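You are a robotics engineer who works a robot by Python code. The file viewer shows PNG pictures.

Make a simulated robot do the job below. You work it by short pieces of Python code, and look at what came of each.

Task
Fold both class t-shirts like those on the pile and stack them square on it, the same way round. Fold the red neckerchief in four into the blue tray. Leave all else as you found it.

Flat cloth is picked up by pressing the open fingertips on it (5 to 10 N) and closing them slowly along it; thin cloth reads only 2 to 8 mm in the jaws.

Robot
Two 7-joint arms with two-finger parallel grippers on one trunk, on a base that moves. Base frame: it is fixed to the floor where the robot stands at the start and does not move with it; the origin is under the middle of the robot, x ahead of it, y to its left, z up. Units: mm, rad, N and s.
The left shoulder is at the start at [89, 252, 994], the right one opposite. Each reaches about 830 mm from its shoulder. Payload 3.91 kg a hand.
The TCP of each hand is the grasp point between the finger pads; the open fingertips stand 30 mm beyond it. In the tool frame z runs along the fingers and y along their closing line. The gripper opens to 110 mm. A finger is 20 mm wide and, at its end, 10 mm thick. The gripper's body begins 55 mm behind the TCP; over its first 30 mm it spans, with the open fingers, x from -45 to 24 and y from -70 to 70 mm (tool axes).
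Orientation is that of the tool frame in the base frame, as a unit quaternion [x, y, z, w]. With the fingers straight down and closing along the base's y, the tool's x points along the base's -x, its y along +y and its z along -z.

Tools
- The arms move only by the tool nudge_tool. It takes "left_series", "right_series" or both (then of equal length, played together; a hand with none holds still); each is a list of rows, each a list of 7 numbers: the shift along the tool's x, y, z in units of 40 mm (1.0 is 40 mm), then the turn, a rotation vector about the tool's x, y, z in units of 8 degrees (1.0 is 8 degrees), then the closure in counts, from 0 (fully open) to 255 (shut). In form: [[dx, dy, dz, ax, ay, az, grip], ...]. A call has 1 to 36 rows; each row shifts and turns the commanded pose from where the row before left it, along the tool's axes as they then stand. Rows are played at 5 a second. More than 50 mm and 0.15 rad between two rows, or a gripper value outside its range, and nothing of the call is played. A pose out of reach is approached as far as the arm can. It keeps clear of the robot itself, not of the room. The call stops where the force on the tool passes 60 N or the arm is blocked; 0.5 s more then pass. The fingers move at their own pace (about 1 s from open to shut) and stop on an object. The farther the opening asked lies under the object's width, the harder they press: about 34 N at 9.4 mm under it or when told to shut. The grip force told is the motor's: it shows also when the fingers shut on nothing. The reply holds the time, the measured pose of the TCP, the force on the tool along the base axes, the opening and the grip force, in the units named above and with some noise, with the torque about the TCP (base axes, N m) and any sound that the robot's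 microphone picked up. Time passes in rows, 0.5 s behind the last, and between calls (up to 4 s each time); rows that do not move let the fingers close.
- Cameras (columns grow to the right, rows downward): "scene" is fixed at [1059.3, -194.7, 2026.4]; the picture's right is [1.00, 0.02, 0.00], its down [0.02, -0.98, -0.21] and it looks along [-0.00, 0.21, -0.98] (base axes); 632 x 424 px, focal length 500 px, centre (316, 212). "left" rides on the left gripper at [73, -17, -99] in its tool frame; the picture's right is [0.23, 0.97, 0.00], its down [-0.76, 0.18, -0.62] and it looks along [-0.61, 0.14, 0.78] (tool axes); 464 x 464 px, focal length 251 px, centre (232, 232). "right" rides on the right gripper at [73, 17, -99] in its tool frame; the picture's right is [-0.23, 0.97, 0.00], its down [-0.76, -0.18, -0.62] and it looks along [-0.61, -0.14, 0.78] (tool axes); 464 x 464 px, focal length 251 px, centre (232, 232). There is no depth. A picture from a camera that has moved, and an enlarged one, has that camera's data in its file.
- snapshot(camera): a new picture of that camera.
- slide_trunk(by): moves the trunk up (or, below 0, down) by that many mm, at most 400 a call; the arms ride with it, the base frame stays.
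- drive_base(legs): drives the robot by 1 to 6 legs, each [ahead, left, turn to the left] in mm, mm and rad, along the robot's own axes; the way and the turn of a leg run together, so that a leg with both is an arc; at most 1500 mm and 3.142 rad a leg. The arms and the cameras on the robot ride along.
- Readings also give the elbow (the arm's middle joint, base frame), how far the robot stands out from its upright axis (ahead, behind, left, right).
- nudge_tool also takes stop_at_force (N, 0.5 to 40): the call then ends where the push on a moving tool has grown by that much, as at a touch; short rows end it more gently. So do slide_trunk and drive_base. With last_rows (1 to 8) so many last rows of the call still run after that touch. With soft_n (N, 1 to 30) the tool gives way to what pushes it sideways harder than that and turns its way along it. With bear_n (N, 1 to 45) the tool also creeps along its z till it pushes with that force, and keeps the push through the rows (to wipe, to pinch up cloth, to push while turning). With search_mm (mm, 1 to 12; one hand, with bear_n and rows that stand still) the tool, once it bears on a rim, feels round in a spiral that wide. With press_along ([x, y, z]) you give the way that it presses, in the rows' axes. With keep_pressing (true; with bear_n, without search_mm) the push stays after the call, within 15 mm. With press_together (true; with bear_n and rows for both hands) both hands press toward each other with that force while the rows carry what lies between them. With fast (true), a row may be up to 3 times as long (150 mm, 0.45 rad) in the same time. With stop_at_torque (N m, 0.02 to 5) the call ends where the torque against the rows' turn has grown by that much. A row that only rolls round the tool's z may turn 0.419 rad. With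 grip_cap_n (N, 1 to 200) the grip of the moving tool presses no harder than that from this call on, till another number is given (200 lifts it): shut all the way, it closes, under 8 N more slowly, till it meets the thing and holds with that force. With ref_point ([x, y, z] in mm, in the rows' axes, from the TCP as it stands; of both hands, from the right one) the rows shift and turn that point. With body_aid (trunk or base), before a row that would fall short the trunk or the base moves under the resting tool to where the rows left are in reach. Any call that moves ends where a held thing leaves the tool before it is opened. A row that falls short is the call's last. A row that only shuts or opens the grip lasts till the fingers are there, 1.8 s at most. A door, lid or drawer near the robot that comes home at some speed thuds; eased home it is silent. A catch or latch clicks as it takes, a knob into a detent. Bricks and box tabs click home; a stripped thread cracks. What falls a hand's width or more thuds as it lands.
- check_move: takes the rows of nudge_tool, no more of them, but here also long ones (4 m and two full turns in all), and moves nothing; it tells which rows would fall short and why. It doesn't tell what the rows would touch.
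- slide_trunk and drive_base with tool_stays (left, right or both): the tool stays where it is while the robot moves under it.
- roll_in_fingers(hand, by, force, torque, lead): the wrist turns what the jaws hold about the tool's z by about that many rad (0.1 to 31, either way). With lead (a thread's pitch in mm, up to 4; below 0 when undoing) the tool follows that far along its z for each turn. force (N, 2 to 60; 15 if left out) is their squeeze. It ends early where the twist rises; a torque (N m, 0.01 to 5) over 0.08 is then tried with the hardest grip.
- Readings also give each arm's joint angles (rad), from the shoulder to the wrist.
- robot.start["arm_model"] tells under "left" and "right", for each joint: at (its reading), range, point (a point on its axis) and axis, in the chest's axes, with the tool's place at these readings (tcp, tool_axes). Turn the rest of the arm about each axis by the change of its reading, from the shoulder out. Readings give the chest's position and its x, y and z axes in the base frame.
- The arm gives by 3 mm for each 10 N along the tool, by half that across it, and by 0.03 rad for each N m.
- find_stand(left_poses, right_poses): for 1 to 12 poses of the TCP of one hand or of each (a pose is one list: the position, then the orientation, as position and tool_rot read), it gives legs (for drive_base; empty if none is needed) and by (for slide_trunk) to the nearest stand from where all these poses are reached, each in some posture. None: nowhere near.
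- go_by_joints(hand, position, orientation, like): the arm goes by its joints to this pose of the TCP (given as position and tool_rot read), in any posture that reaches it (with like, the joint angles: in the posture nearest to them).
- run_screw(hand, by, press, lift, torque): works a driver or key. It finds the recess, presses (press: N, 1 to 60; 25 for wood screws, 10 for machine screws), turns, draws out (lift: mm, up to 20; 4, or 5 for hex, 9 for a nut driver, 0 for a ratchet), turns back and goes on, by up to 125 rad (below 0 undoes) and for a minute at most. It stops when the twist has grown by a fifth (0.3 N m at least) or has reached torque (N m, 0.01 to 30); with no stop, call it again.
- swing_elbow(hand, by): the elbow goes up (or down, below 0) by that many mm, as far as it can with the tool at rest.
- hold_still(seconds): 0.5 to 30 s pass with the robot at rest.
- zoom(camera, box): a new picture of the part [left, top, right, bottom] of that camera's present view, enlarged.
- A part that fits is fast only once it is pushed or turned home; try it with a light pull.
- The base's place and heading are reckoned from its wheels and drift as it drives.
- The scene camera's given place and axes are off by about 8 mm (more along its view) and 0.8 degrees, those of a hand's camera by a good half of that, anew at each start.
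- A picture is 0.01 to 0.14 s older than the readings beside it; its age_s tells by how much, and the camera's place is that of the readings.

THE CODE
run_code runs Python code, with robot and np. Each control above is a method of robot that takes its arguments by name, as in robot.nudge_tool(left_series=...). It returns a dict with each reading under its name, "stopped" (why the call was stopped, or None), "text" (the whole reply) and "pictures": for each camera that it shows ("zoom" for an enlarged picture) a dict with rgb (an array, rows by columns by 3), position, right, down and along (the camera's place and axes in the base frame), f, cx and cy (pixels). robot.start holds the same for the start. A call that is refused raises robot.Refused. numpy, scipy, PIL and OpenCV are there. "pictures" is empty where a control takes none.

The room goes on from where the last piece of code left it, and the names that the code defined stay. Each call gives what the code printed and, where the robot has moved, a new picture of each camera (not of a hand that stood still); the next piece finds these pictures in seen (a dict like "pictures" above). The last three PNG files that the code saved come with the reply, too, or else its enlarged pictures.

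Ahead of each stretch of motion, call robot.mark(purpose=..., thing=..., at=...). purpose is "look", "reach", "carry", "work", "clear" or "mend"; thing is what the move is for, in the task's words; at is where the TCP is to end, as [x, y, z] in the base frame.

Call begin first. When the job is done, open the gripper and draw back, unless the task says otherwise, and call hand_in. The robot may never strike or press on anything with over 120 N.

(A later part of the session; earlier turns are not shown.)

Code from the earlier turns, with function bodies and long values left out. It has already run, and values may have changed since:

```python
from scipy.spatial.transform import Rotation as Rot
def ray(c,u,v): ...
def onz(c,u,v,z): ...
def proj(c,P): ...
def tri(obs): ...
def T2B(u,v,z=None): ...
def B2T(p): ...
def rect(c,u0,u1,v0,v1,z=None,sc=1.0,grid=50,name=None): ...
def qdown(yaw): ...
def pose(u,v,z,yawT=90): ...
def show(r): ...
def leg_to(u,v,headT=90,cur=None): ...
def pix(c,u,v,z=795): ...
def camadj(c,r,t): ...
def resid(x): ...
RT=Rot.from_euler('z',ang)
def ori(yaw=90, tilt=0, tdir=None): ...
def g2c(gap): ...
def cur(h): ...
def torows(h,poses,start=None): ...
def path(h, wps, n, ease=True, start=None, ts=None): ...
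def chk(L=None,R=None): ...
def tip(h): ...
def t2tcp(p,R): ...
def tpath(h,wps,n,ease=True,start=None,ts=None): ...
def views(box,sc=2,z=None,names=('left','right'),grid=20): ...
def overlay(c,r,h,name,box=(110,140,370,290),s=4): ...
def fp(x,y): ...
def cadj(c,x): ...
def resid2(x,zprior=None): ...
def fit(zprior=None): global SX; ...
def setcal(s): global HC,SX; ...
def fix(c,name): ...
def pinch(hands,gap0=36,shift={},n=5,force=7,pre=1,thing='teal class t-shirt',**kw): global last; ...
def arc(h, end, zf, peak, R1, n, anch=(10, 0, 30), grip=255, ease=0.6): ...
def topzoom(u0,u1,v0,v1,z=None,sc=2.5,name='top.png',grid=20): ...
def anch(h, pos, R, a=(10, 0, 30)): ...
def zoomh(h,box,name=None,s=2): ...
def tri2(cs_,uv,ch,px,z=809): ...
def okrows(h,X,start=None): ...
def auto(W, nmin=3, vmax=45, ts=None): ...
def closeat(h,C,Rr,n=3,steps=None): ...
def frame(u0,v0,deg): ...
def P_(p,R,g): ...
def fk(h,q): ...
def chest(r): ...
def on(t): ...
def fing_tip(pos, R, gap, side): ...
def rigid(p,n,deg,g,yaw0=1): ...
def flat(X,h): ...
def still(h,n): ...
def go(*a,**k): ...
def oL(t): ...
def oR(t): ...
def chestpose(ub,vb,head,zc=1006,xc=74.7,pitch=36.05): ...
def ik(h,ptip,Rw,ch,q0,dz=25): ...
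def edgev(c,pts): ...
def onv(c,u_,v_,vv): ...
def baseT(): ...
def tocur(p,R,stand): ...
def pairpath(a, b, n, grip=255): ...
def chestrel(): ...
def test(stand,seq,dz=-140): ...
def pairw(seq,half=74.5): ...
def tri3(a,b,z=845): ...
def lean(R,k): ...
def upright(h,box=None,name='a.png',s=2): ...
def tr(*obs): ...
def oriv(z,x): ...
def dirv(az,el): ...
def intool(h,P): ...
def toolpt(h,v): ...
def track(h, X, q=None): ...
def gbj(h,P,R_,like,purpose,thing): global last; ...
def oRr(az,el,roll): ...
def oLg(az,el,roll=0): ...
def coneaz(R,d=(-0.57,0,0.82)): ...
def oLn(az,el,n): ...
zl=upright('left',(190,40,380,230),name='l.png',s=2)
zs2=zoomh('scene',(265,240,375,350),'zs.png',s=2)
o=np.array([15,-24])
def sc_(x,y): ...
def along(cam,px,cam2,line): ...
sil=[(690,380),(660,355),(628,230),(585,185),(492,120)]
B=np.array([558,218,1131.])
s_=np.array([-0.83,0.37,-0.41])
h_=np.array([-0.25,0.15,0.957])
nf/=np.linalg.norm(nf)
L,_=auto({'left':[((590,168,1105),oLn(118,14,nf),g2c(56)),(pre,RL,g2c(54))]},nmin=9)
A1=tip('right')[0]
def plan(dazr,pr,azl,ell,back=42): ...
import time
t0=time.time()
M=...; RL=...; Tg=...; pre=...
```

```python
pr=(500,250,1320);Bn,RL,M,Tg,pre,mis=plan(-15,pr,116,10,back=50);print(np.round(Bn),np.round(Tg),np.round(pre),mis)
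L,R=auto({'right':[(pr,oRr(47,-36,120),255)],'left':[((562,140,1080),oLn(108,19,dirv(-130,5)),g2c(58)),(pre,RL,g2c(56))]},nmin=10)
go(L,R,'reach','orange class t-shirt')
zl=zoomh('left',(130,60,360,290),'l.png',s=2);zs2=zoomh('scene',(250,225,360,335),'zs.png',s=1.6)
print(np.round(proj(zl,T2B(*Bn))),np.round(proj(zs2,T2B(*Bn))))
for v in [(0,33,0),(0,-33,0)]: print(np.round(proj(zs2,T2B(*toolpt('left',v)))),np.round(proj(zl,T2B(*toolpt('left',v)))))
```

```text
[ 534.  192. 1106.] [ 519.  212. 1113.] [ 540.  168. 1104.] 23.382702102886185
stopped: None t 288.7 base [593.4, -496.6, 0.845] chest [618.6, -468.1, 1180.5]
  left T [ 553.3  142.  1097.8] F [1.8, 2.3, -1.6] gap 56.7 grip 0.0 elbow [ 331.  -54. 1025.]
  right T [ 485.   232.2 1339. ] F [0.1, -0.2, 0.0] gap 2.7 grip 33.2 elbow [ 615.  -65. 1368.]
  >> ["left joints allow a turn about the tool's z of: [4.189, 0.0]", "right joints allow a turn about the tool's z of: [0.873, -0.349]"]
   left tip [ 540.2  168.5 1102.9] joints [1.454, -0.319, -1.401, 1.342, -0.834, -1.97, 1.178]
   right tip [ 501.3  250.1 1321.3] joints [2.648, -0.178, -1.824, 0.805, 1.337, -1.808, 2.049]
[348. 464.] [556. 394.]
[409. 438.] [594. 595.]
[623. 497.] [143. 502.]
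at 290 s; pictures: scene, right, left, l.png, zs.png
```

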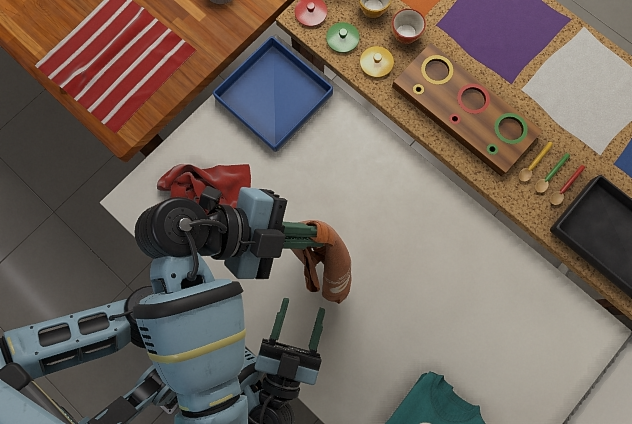

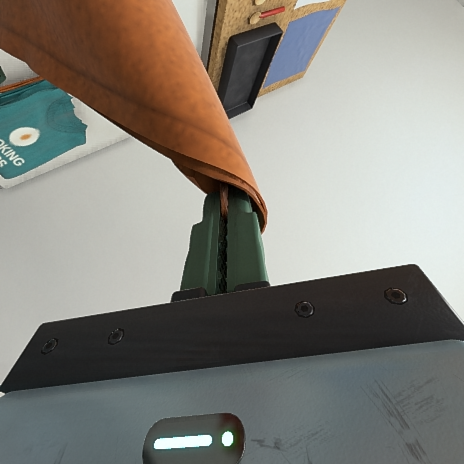

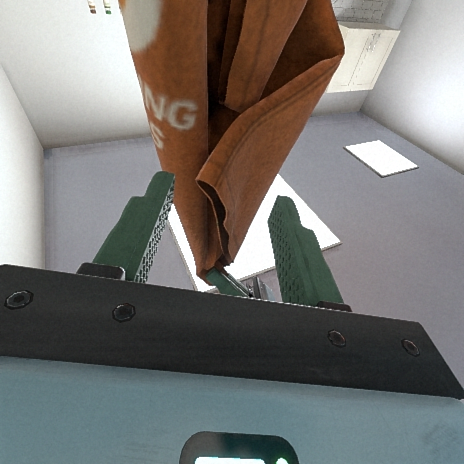

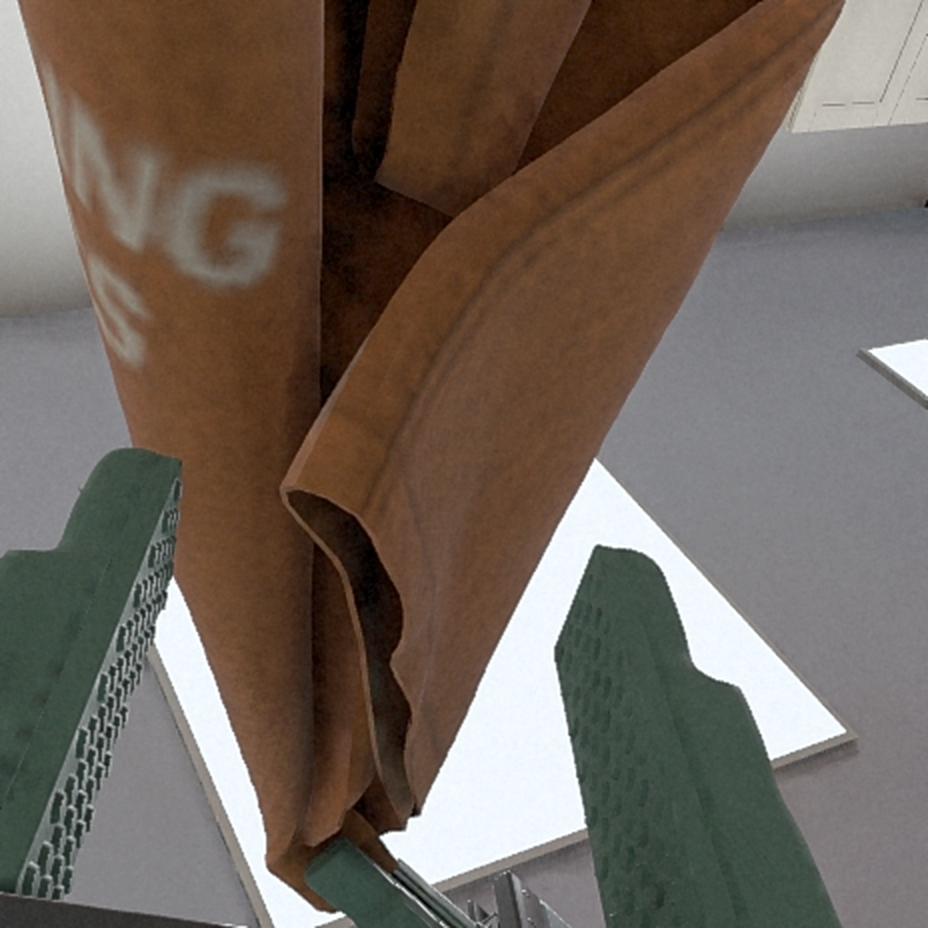

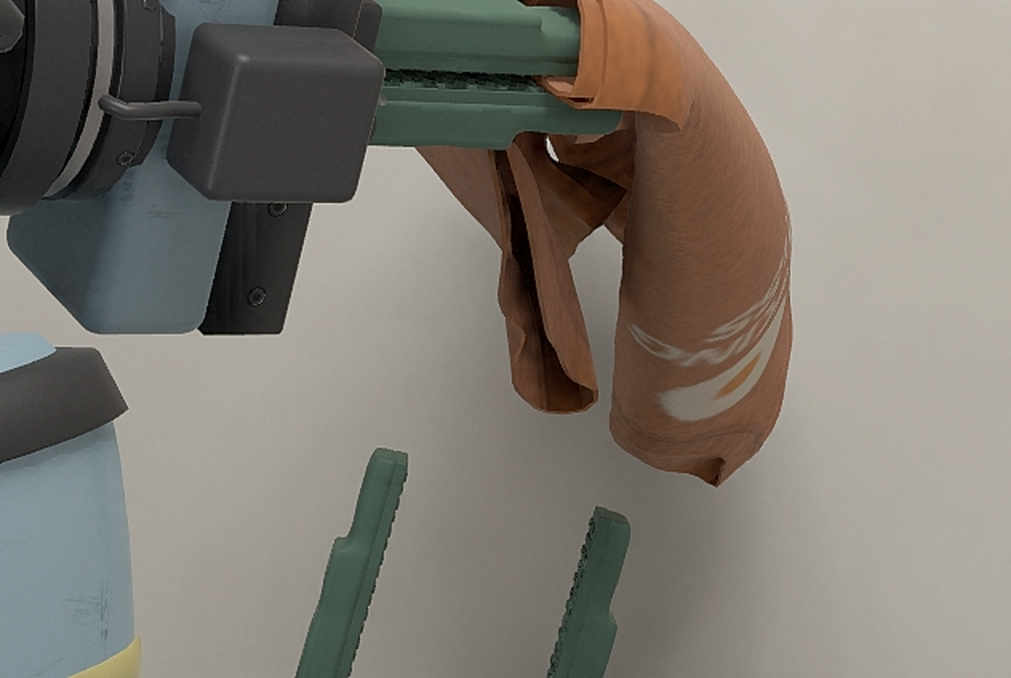

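```python
o=np.array([15,-15])
for a,b in [((287,488),(597,398)),((320,495),(560,413)),((355,513),(518,398)),((283,200),(632,335))]:
    P,e=tr((zl,*a),sc_(*b));print(P,e,intool('left',P))
```

```text
[ 542.6  204.2 1117.2] [2.6, 2.6] [-10.9 -16.8  32.9]
[ 538.9  194.5 1112.5] [0.9, 0.9] [-6.6 -9.7 25.2]
[ 530.1  190.8 1116. ] [2.6, 2.6] [-8.8  0.2 26.3]
[ 535.9  227.7 1078.9] [2.7, 2.7] [ 30.2 -25.9  50.1]
at 290 s; pictures: none, as the robot has not moved
```

```python
RL=tip('left')[1];Tg=toolpt('left',(-17,-5,52));mid=toolpt('left',(-13,-6,22))
L=tpath('left',[(mid,RL,g2c(48)),(Tg,RL,g2c(44))],5)
L+=[(L[-1][0],RL,g2c(g)) for g in (34,24,14)]+[(L[-1][0],RL,255)]*2
go(L,None,'reach','orange class t-shirt')
zl=zoomh('left',(130,60,360,290),'l.png',s=2);zs2=zoomh('scene',(250,225,360,335),'zs.png',s=1.6)
```

```text
stopped: None t 292.7 base [593.4, -496.6, 0.845] chest [618.5, -468.1, 1180.5]
  left T [ 537.4  188.9 1123.1] F [1.7, 2.1, -1.5] gap 2.7 grip 33.6 elbow [ 322.  -42. 1041.]
  right T [ 485.   232.1 1339.4] F [-0.1, -0.4, 0.1] gap 2.7 grip 33.6 elbow [ 615.  -66. 1368.]
  >> ["left joints allow a turn about the tool's z of: [4.363, -0.698]"]
   left tip [ 524.3  215.4 1128.1] joints [1.511, -0.293, -1.314, 1.276, -0.796, -1.857, 1.18]
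at 293 s; pictures: scene, left, l.png, zs.png
```

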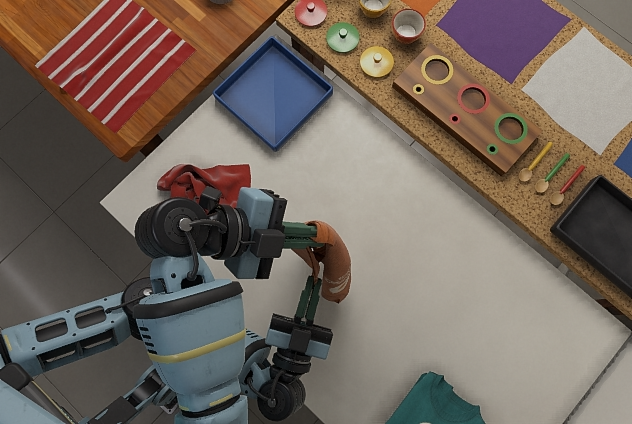

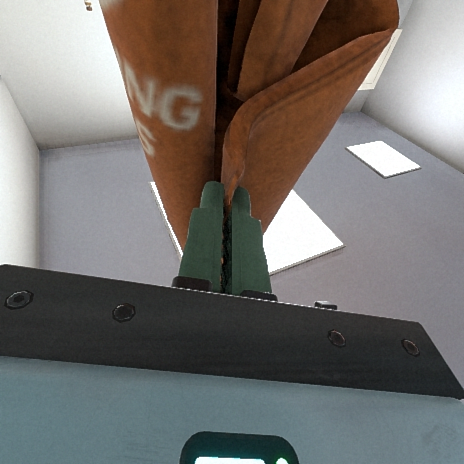

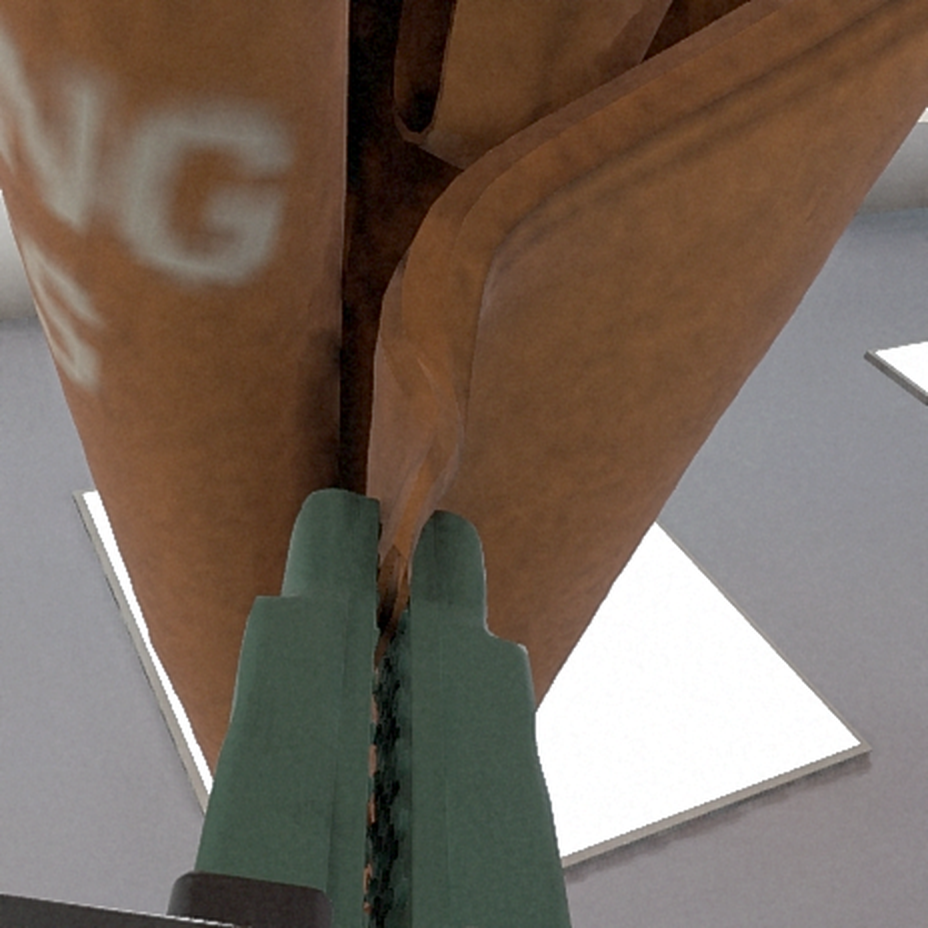

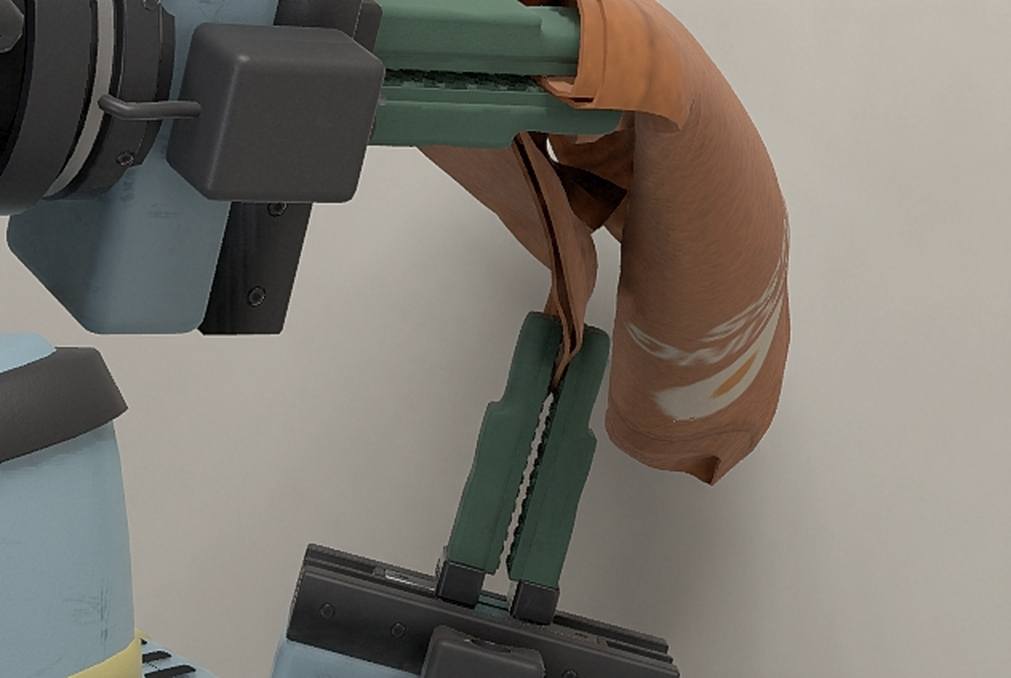

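```python
W={'left':[((462,195,1150),oLg(97,0,25),255),((425,150,1230),oLg(88,-22,65),255),((410,100,1285),oL(52),255)],
   'right':[((565,245,1322),oRr(72,-36,75),255),((640,175,1305),oRr(88,-37,25),255),((675,100,1285),oR(52),255)]}
L,R=auto(W,nmin=24);print(len(L),chk(L,R)['text'][:500])
def tips(X): return np.array([p+RT.inv().apply(r.apply([0,0,30.])) for p,r,g in X])
print(np.round(np.linalg.norm(tips(L)-tips(R),axis=1)))
print(track('left',L)[::4]);print(track('right',R)[::4])
print(np.round((RT.inv()*oLg(90,-38,90)).as_matrix().T,2),np.round((RT.inv()*oL(52)).as_matrix().T,2))
```

```text
24 every row is in reach
[196. 194. 193. 193. 193. 194. 196. 198. 200. 202. 204. 205. 207. 210.
 213. 217. 223. 229. 236. 242. 248. 254. 260. 265.]
[[ 1.52 -0.25 -1.33  1.35 -0.76 -1.86  1.14]
 [ 1.58 -0.02 -1.35  1.73 -0.54 -1.86  0.94]
 [ 1.7   0.16 -1.32  2.   -0.19 -1.85  0.72]
 [ 1.88  0.25 -1.25  2.1   0.22 -1.89  0.44]
 [ 2.06  0.28 -1.15  2.08  0.63 -1.94  0.17]
 [ 2.2   0.27 -1.07  2.01  0.94 -2.01 -0.05]]
[[ 2.65 -0.15 -1.82  0.86  1.33 -1.8   2.02]
 [ 2.69  0.03 -1.8   1.14  1.31 -1.71  1.77]
 [ 2.7   0.23 -1.76  1.38  1.31 -1.59  1.33]
 [ 2.72  0.44 -1.74  1.6   1.31 -1.49  0.81]
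 [ 2.76  0.67 -1.71  1.84  1.36 -1.43  0.29]
 [ 2.8   0.84 -1.69  2.04  1.43 -1.45 -0.14]]
[[-1.    0.   -0.  ]
 [ 0.    0.62  0.79]
 [ 0.    0.79 -0.62]] [[-1.    0.   -0.  ]
 [-0.    0.62  0.79]
 [ 0.    0.79 -0.62]]
at 293 s; pictures: scene
```

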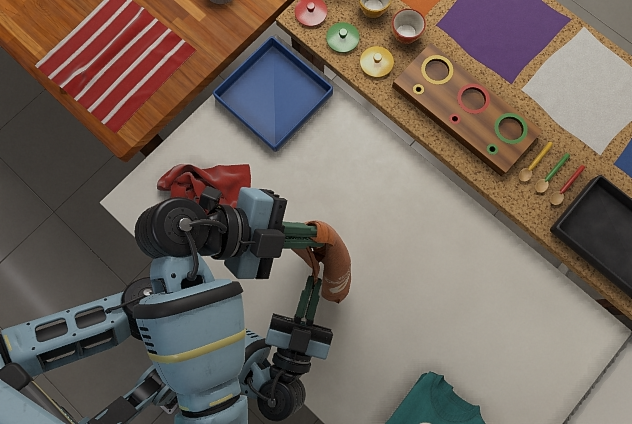

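```python
go(L,R,'work','orange class t-shirt')
zs2=zoomh('scene',(190,220,400,380),'zs.png',s=1.8)
cl=upright('left',name='l.png');cr=upright('right',name='r.png')
```

```text
stopped: None t 298.4 base [593.4, -496.6, 0.845] chest [618.2, -468.5, 1181.5]
  left T [ 410.1   76.2 1303.7] F [1.7, 1.9, -1.0] gap 2.7 grip 33.8 elbow [ 132.  -20. 1296.]
  right T [ 674.5   76.  1302.5] F [0.0, 0.1, 0.3] gap 2.7 grip 34.1 elbow [ 954. -154. 1316.]
  >> ["left joints allow a turn about the tool's z of: [2.967, -3.142]", "right joints allow a turn about the tool's z of: [3.316, -2.618]"]
   left tip [ 410.2   99.9 1285.3] joints [2.313, 0.279, -1.096, 1.951, 1.129, -2.007, -0.138]
   right tip [ 674.6   99.6 1284. ] joints [2.66, 0.939, -1.464, 2.178, 1.421, -1.588, -0.333]
at 301 s; pictures: scene, right, left, zs.png, l.png, r.png
```

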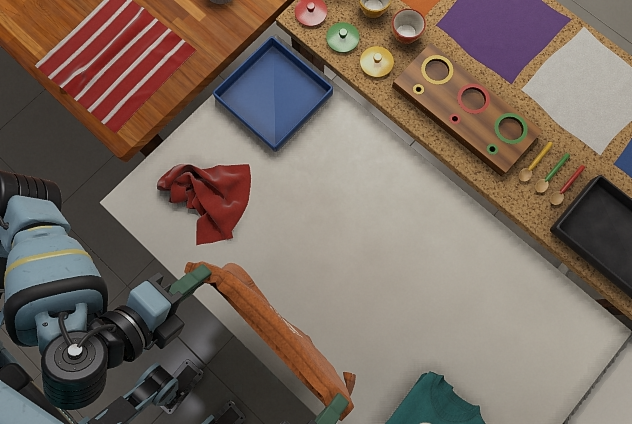

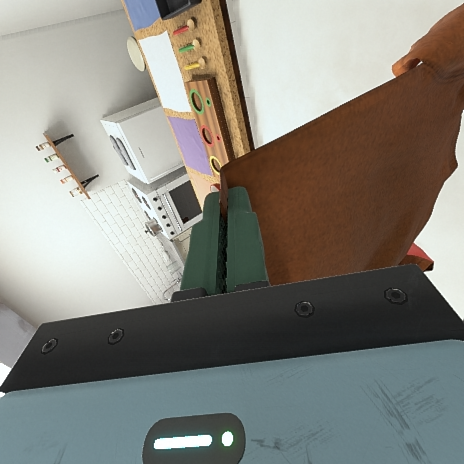

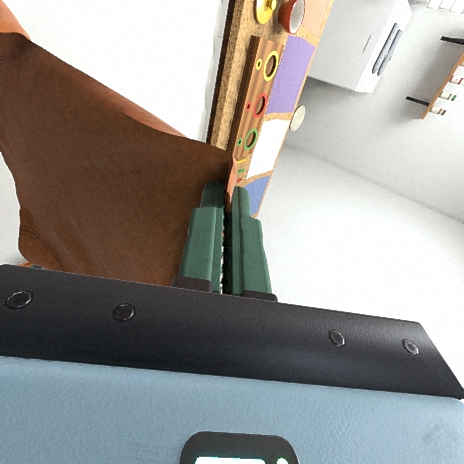

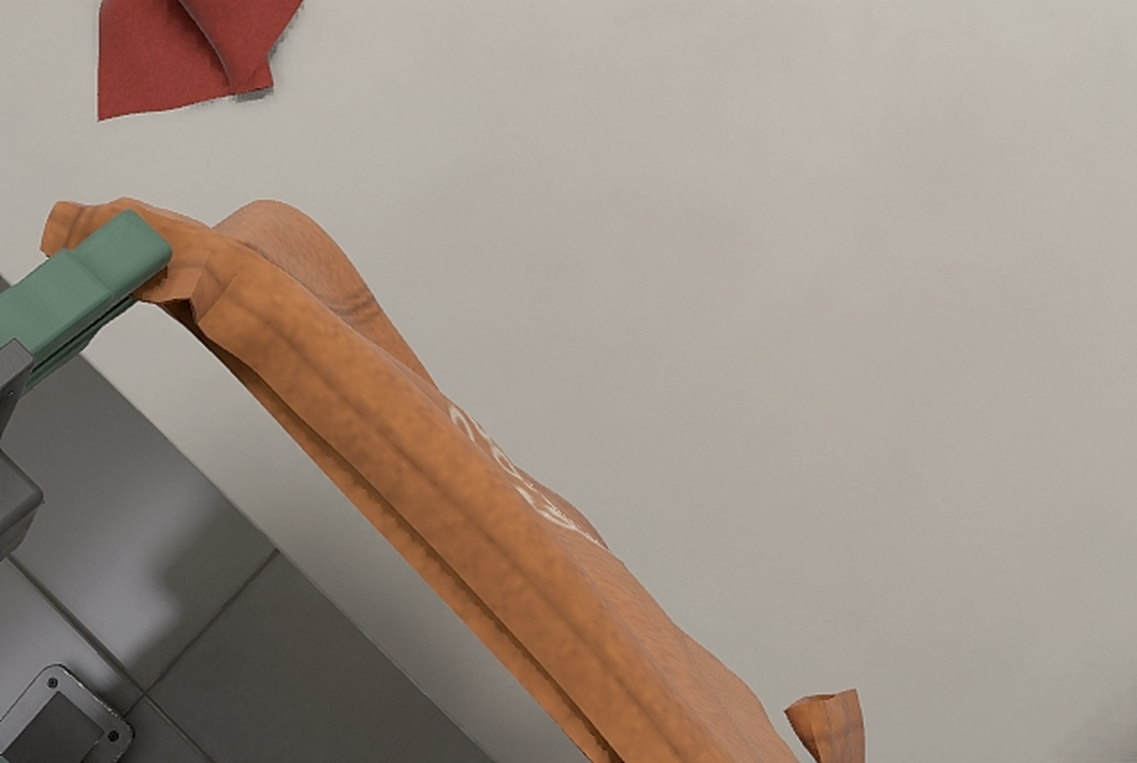

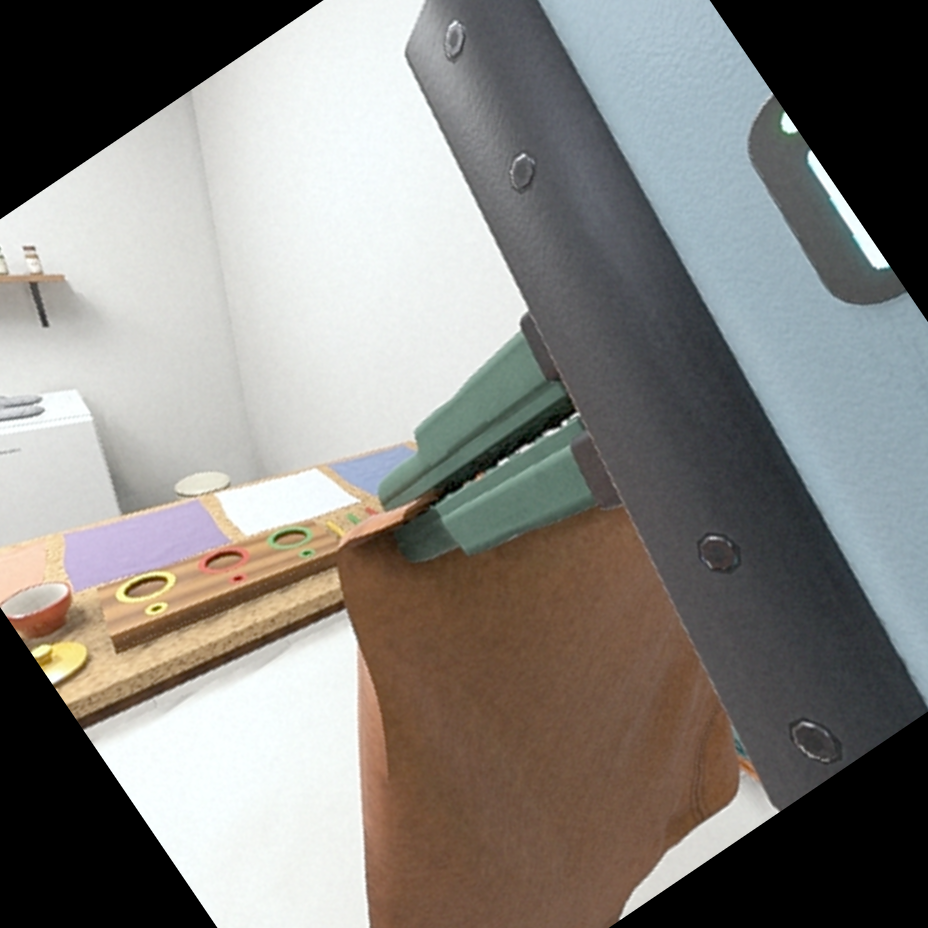

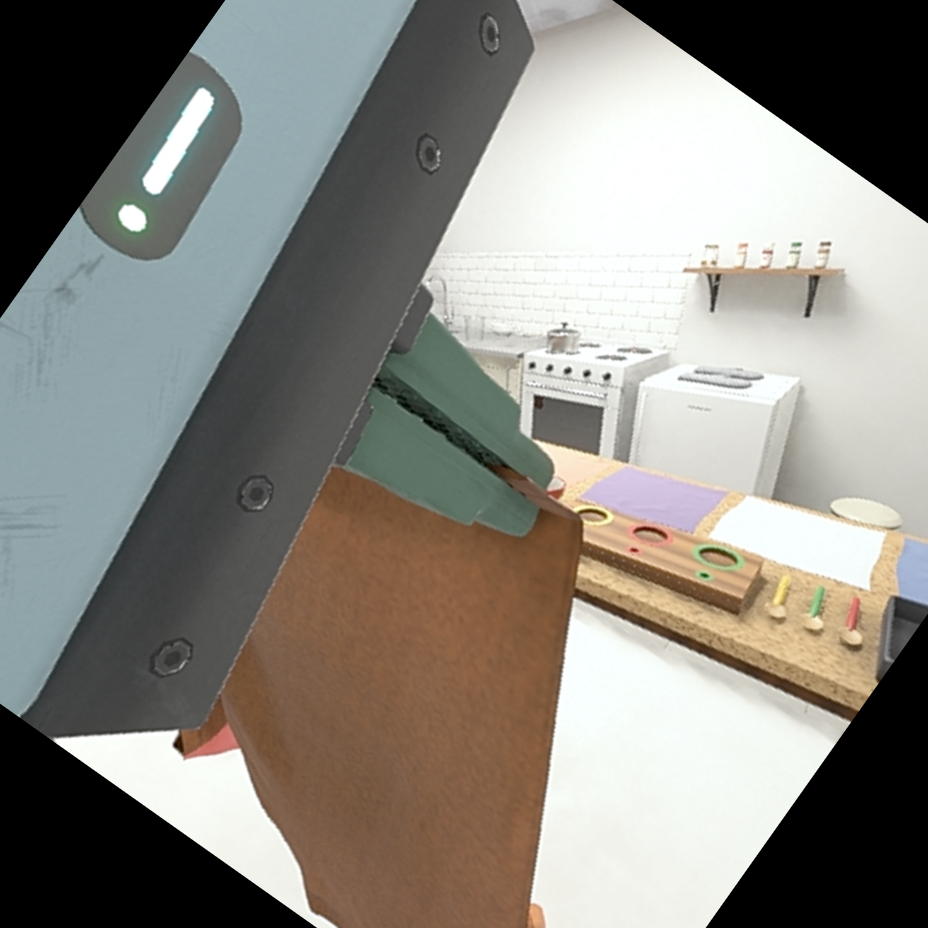

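```python
zs2=zoomh('scene',(170,240,380,424),'zs.png',s=1.8)
zl=upright('left',(0,0,280,280),name='l.png');zr=upright('right',(184,0,464,280),name='r.png')
```

```text
at 302 s; pictures: zs.png, l.png, r.png
```

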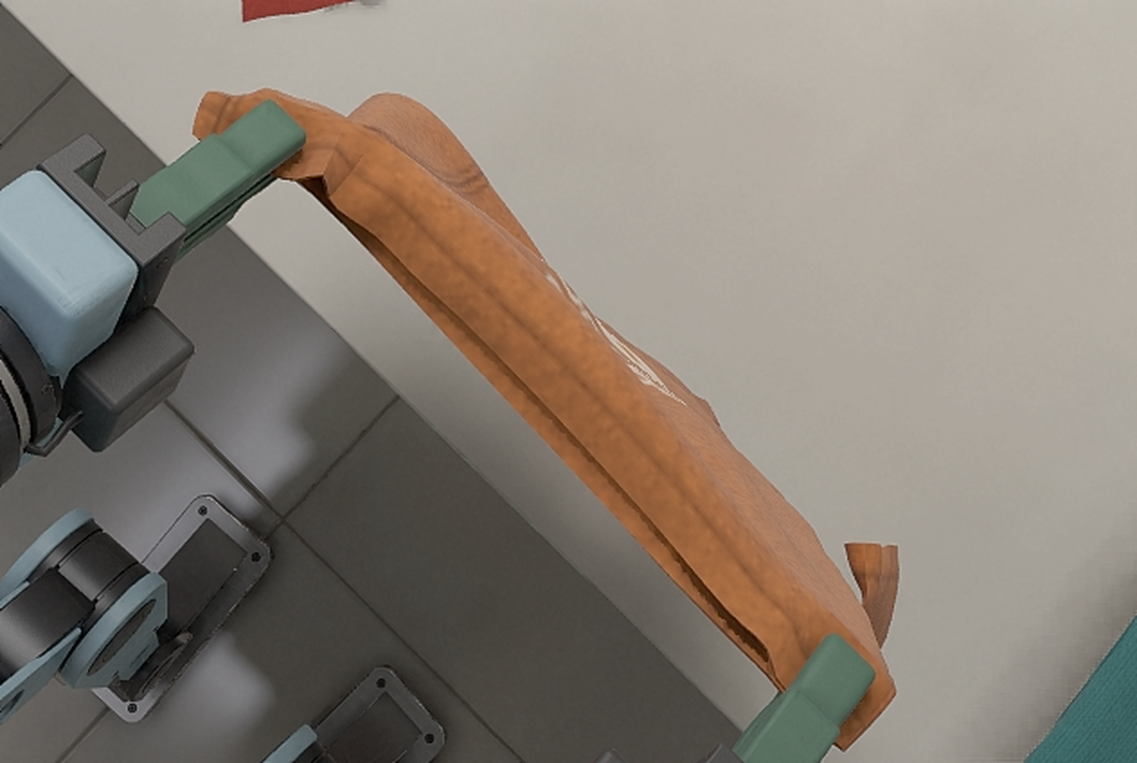

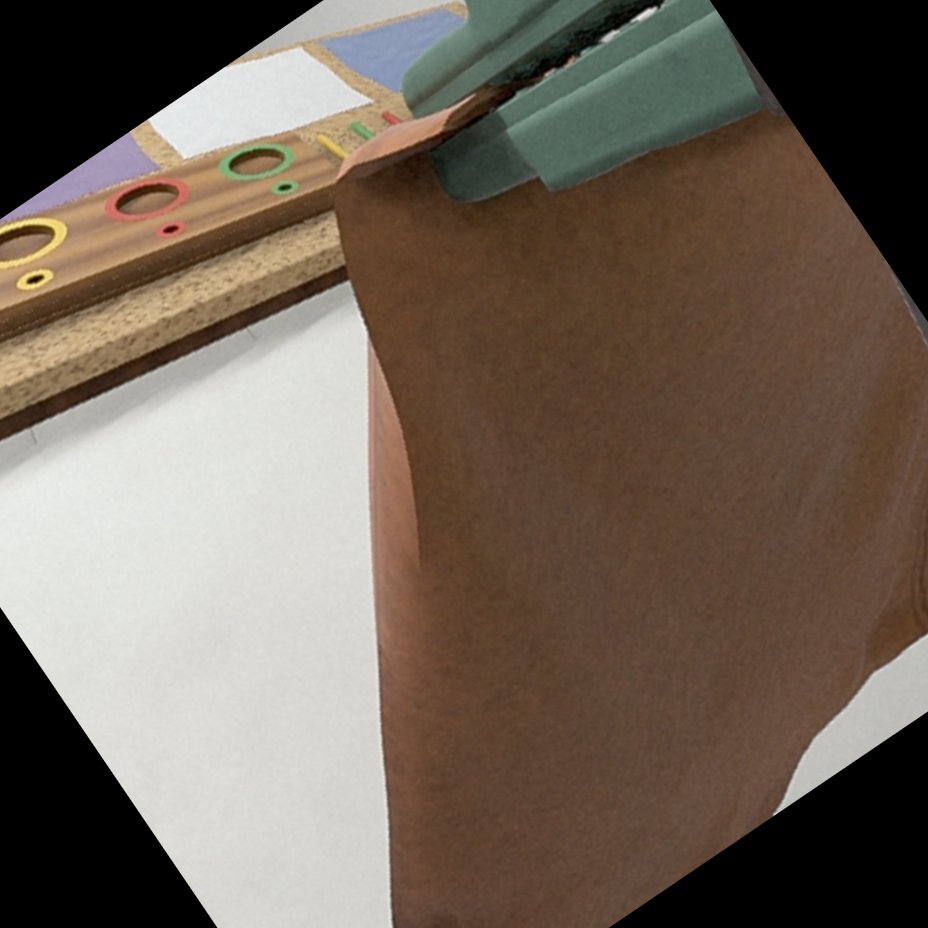

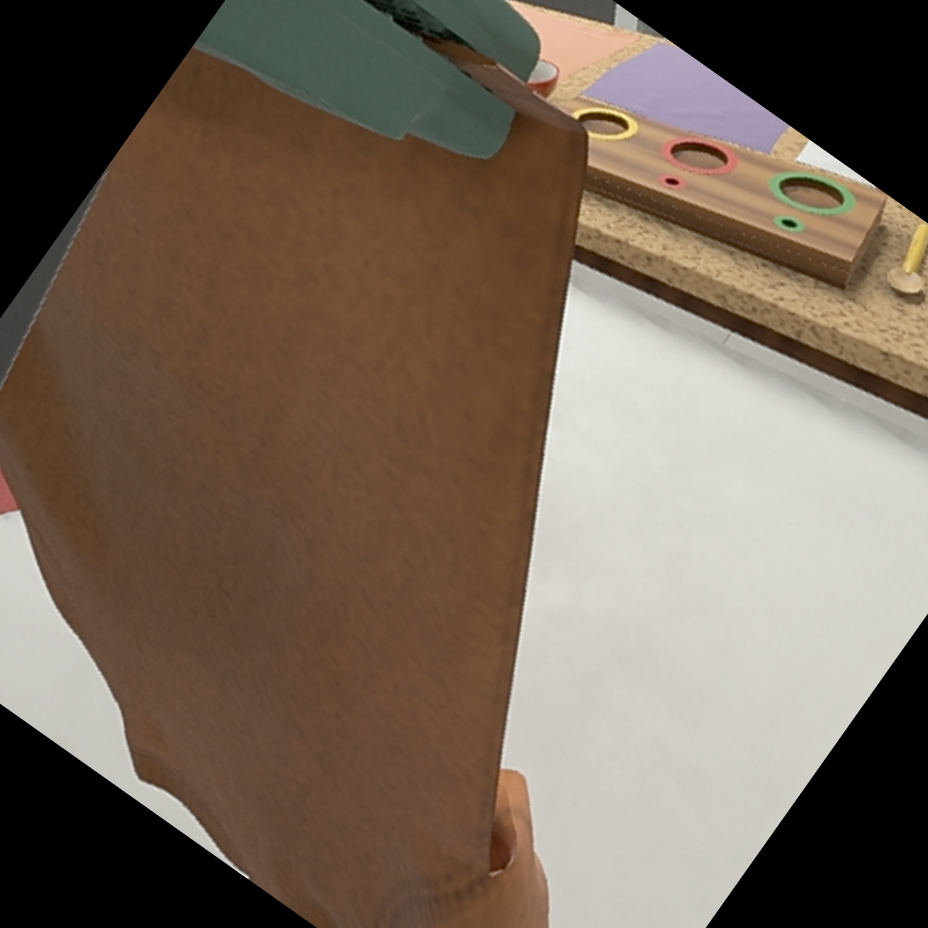

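```python
o=np.array([6,-6])
print(np.round(proj(zs2,T2B(*toolpt('right',(0,-6,0))))),np.round(proj(zs2,T2B(*toolpt('left',(0,6,0))))))
for a,b in [((523,772),(897,545)),((503,770),(850,545)),((497,875),(870,660))]:
    print(tr((zr,*a),sc_(*b)))
for px in [(140,778),(490,878),(545,900)]:
    p,d=ray(zr,*px);d=RT.inv().apply(d);p=B2T(p);print(px,[np.round(p+d*(z-p[2])/d[2]) for z in(1030,950,870)])
for px in [(390,95),(470,185),(550,265),(710,405),(810,520)]: print(px,[np.round(B2T(onz(zs2,px[0]+6,px[1]-6,z))) for z in (1000,880)])
zr2=upright('right',(330,0,464,134),name='r.png');zl2=upright('left',(0,0,130,130),name='l.png');zr3=upright('right',(340,170,464,294),name='r2.png')
```

```text
[848. 645.] [296. 118.]
(array([ 688.6,  133.7, 1040.5]), [5.3, 5.3])
(array([ 678.6,  123.6, 1044.6]), [2.2, 2.2])
(array([ 706.1,   90.7, 1085.5]), [5.9, 5.9])
(140, 778) [array([ 590.,   54., 1030.]), array([548.,  71., 950.]), array([506.,  89., 870.])]
(490, 878) [array([ 689.,  107., 1030.]), array([672., 138., 950.]), array([655., 168., 870.])]
(545, 900) [array([ 704.,  113., 1030.]), array([690., 146., 950.]), array([677., 178., 870.])]
(390, 95) [array([ 369.,  126., 1000.]), array([344., 123., 880.])]
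(470, 185) [array([ 429.,  121., 1000.]), array([411., 117., 880.])]
(550, 265) [array([ 485.,  120., 1000.]), array([474., 115., 880.])]
(710, 405) [array([ 588.,  123., 1000.]), array([589., 120., 880.])]
(810, 520) [array([ 659.,  116., 1000.]), array([668., 112., 880.])]
at 302 s; pictures: r.png, l.png, r2.png
```

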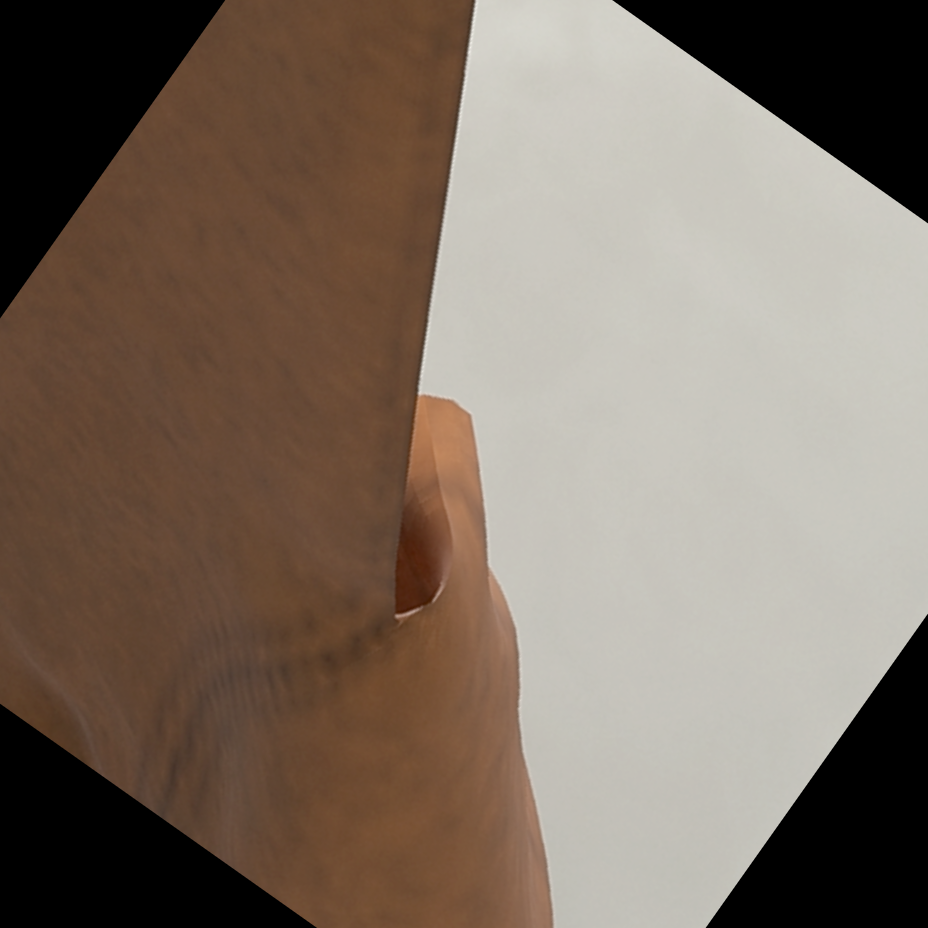

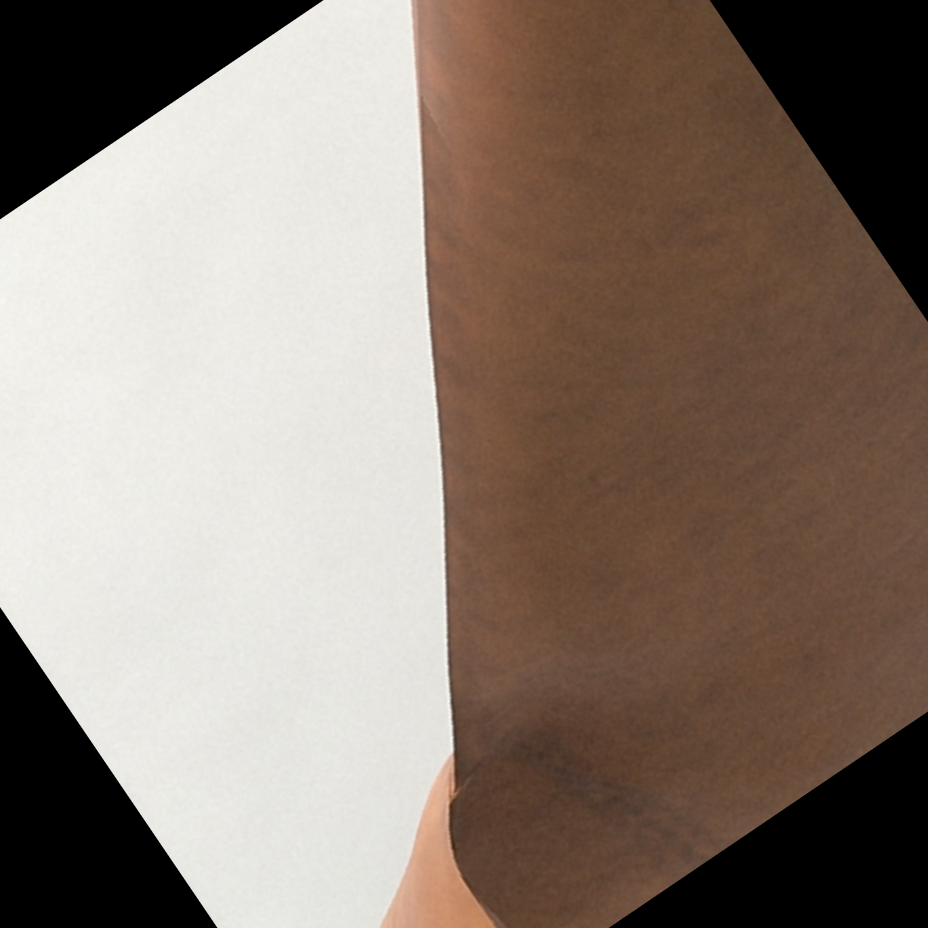

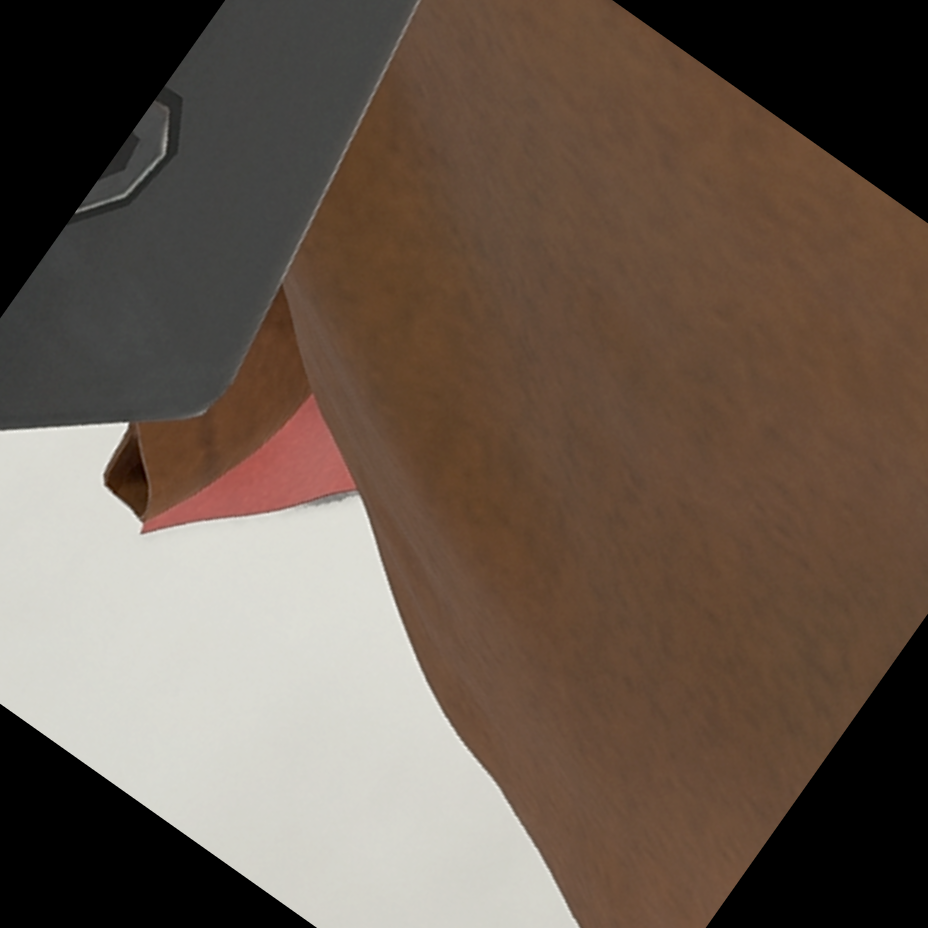

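```python
HW=134
def pw2(seq,du=0,dv=0): 
    return {'left':[((u-HW+du,v+dv,z),oL(t),255) for u,v,z,t in seq],'right':[((u+HW+du,v+dv,z),oR(t),255) for u,v,z,t in seq]}
for bu,bv in [(540,-400),(540,-430),(520,-460),(511,-489)]:
    b=baseT();du,dv=b[0]-bu,b[1]-bv
    for t0 in (52,42):
        W=pw2([(590,-5,1265,t0),(590,-22,1205,t0),(565,60,1178,t0),(548,180,1058,40),(545,260,980,35)],du,dv)
        L,R=tpath('left',W['left'],30),tpath('right',W['right'],30)
        print(bu,bv,t0,chk(L,R)['text'][:230])
```

```text
540 -400 52 left hand would fall short: row 4, 5, 6, 7 (row 4: the arm would meet the robot's body; short by 13.0 mm and 0.0 rad; another posture of the arm reaches the last pose; with body_aid the robot looks for a place from which the rows 
540 -400 42 left hand would fall short: row 4, 5, 6, 7 (row 4: the arm would meet the robot's body; short by 13.0 mm and 0.017 rad; another posture of the arm reaches the last pose; with body_aid the robot looks for a place from which the row
540 -430 52 every row is in reach
540 -430 42 every row is in reach
520 -460 52 every row is in reach
520 -460 42 every row is in reach
511 -489 52 every row is in reach
511 -489 42 every row is in reach
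at 302 s; pictures: scene
```

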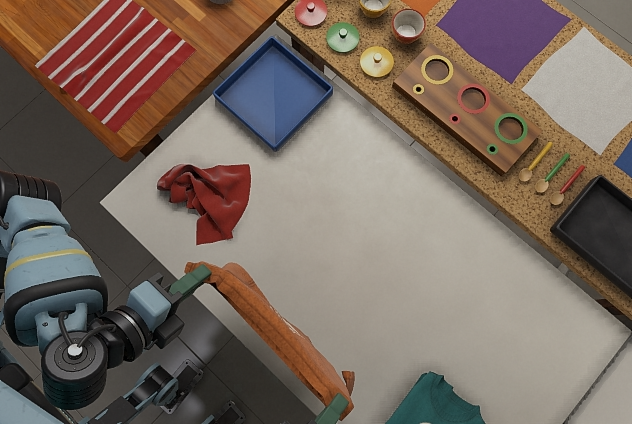

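```python
lg=leg_to(518,-472,90)
robot.mark(purpose='carry',thing='orange class t-shirt',at=[float(x) for x in T2B(741,7,1303)])
last=robot.drive_base(legs=[lg]);show(last);print(baseT(),tip('left')[0],tip('right')[0])
assert not last['stopped']
W=pw2([(606,-20,1262,50),(604,-24,1208,46),(592,30,1196,44),(570,90,1146,42)])
L,R=auto(W,nmin=16);go(L,R,'work','orange class t-shirt')
zs2=zoomh('scene',(170,240,400,424),'zs.png',s=1.8)
cl=upright('left',name='l.png');cr=upright('right',name='r.png')
```

```text
stopped: None t 303.6 base [585.5, -605.1, 0.844] chest [607.1, -579.0, 1181.3]
  left T [ 475.5  -13.8 1303.1] F [1.4, 1.7, -0.8] gap 2.7 grip 33.8 elbow [ 198. -110. 1296.]
  right T [ 740.   -14.1 1302.9] F [-0.2, 0.1, 0.0] gap 2.7 grip 34.2 elbow [1020. -245. 1315.]
(np.float64(517.3838493045745), np.float64(-465.20618692256994), np.float64(90.02813830468514)) [ 475.6595222     9.87385471 1284.7352758 ] [ 739.87575364    9.54949438 1284.41107804]
stopped: None t 308.4 base [585.5, -605.4, 0.844] chest [606.9, -580.2, 1181.6]
  left T [ 436.3   68.7 1167.9] F [1.3, 1.3, -0.6] gap 2.7 grip 33.8 elbow [ 137. -122. 1274.]
  right T [ 704.5   69.4 1168.9] F [-0.3, 0.3, 0.4] gap 2.7 grip 34.0 elbow [ 985. -181. 1277.]
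  >> ["left joints allow a turn about the tool's z of: [2.967, -3.316]", "right joints allow a turn about the tool's z of: [3.665, -2.793]"]
   left tip [ 436.3   88.8 1145.6] joints [2.297, 0.483, -1.527, 1.918, 1.182, -1.553, -0.143]
   right tip [ 704.7   89.5 1146.6] joints [2.395, 0.796, -1.642, 2.042, 1.239, -1.417, -0.29]
at 310 s; pictures: scene, right, left, zs.png, l.png, r.png
```

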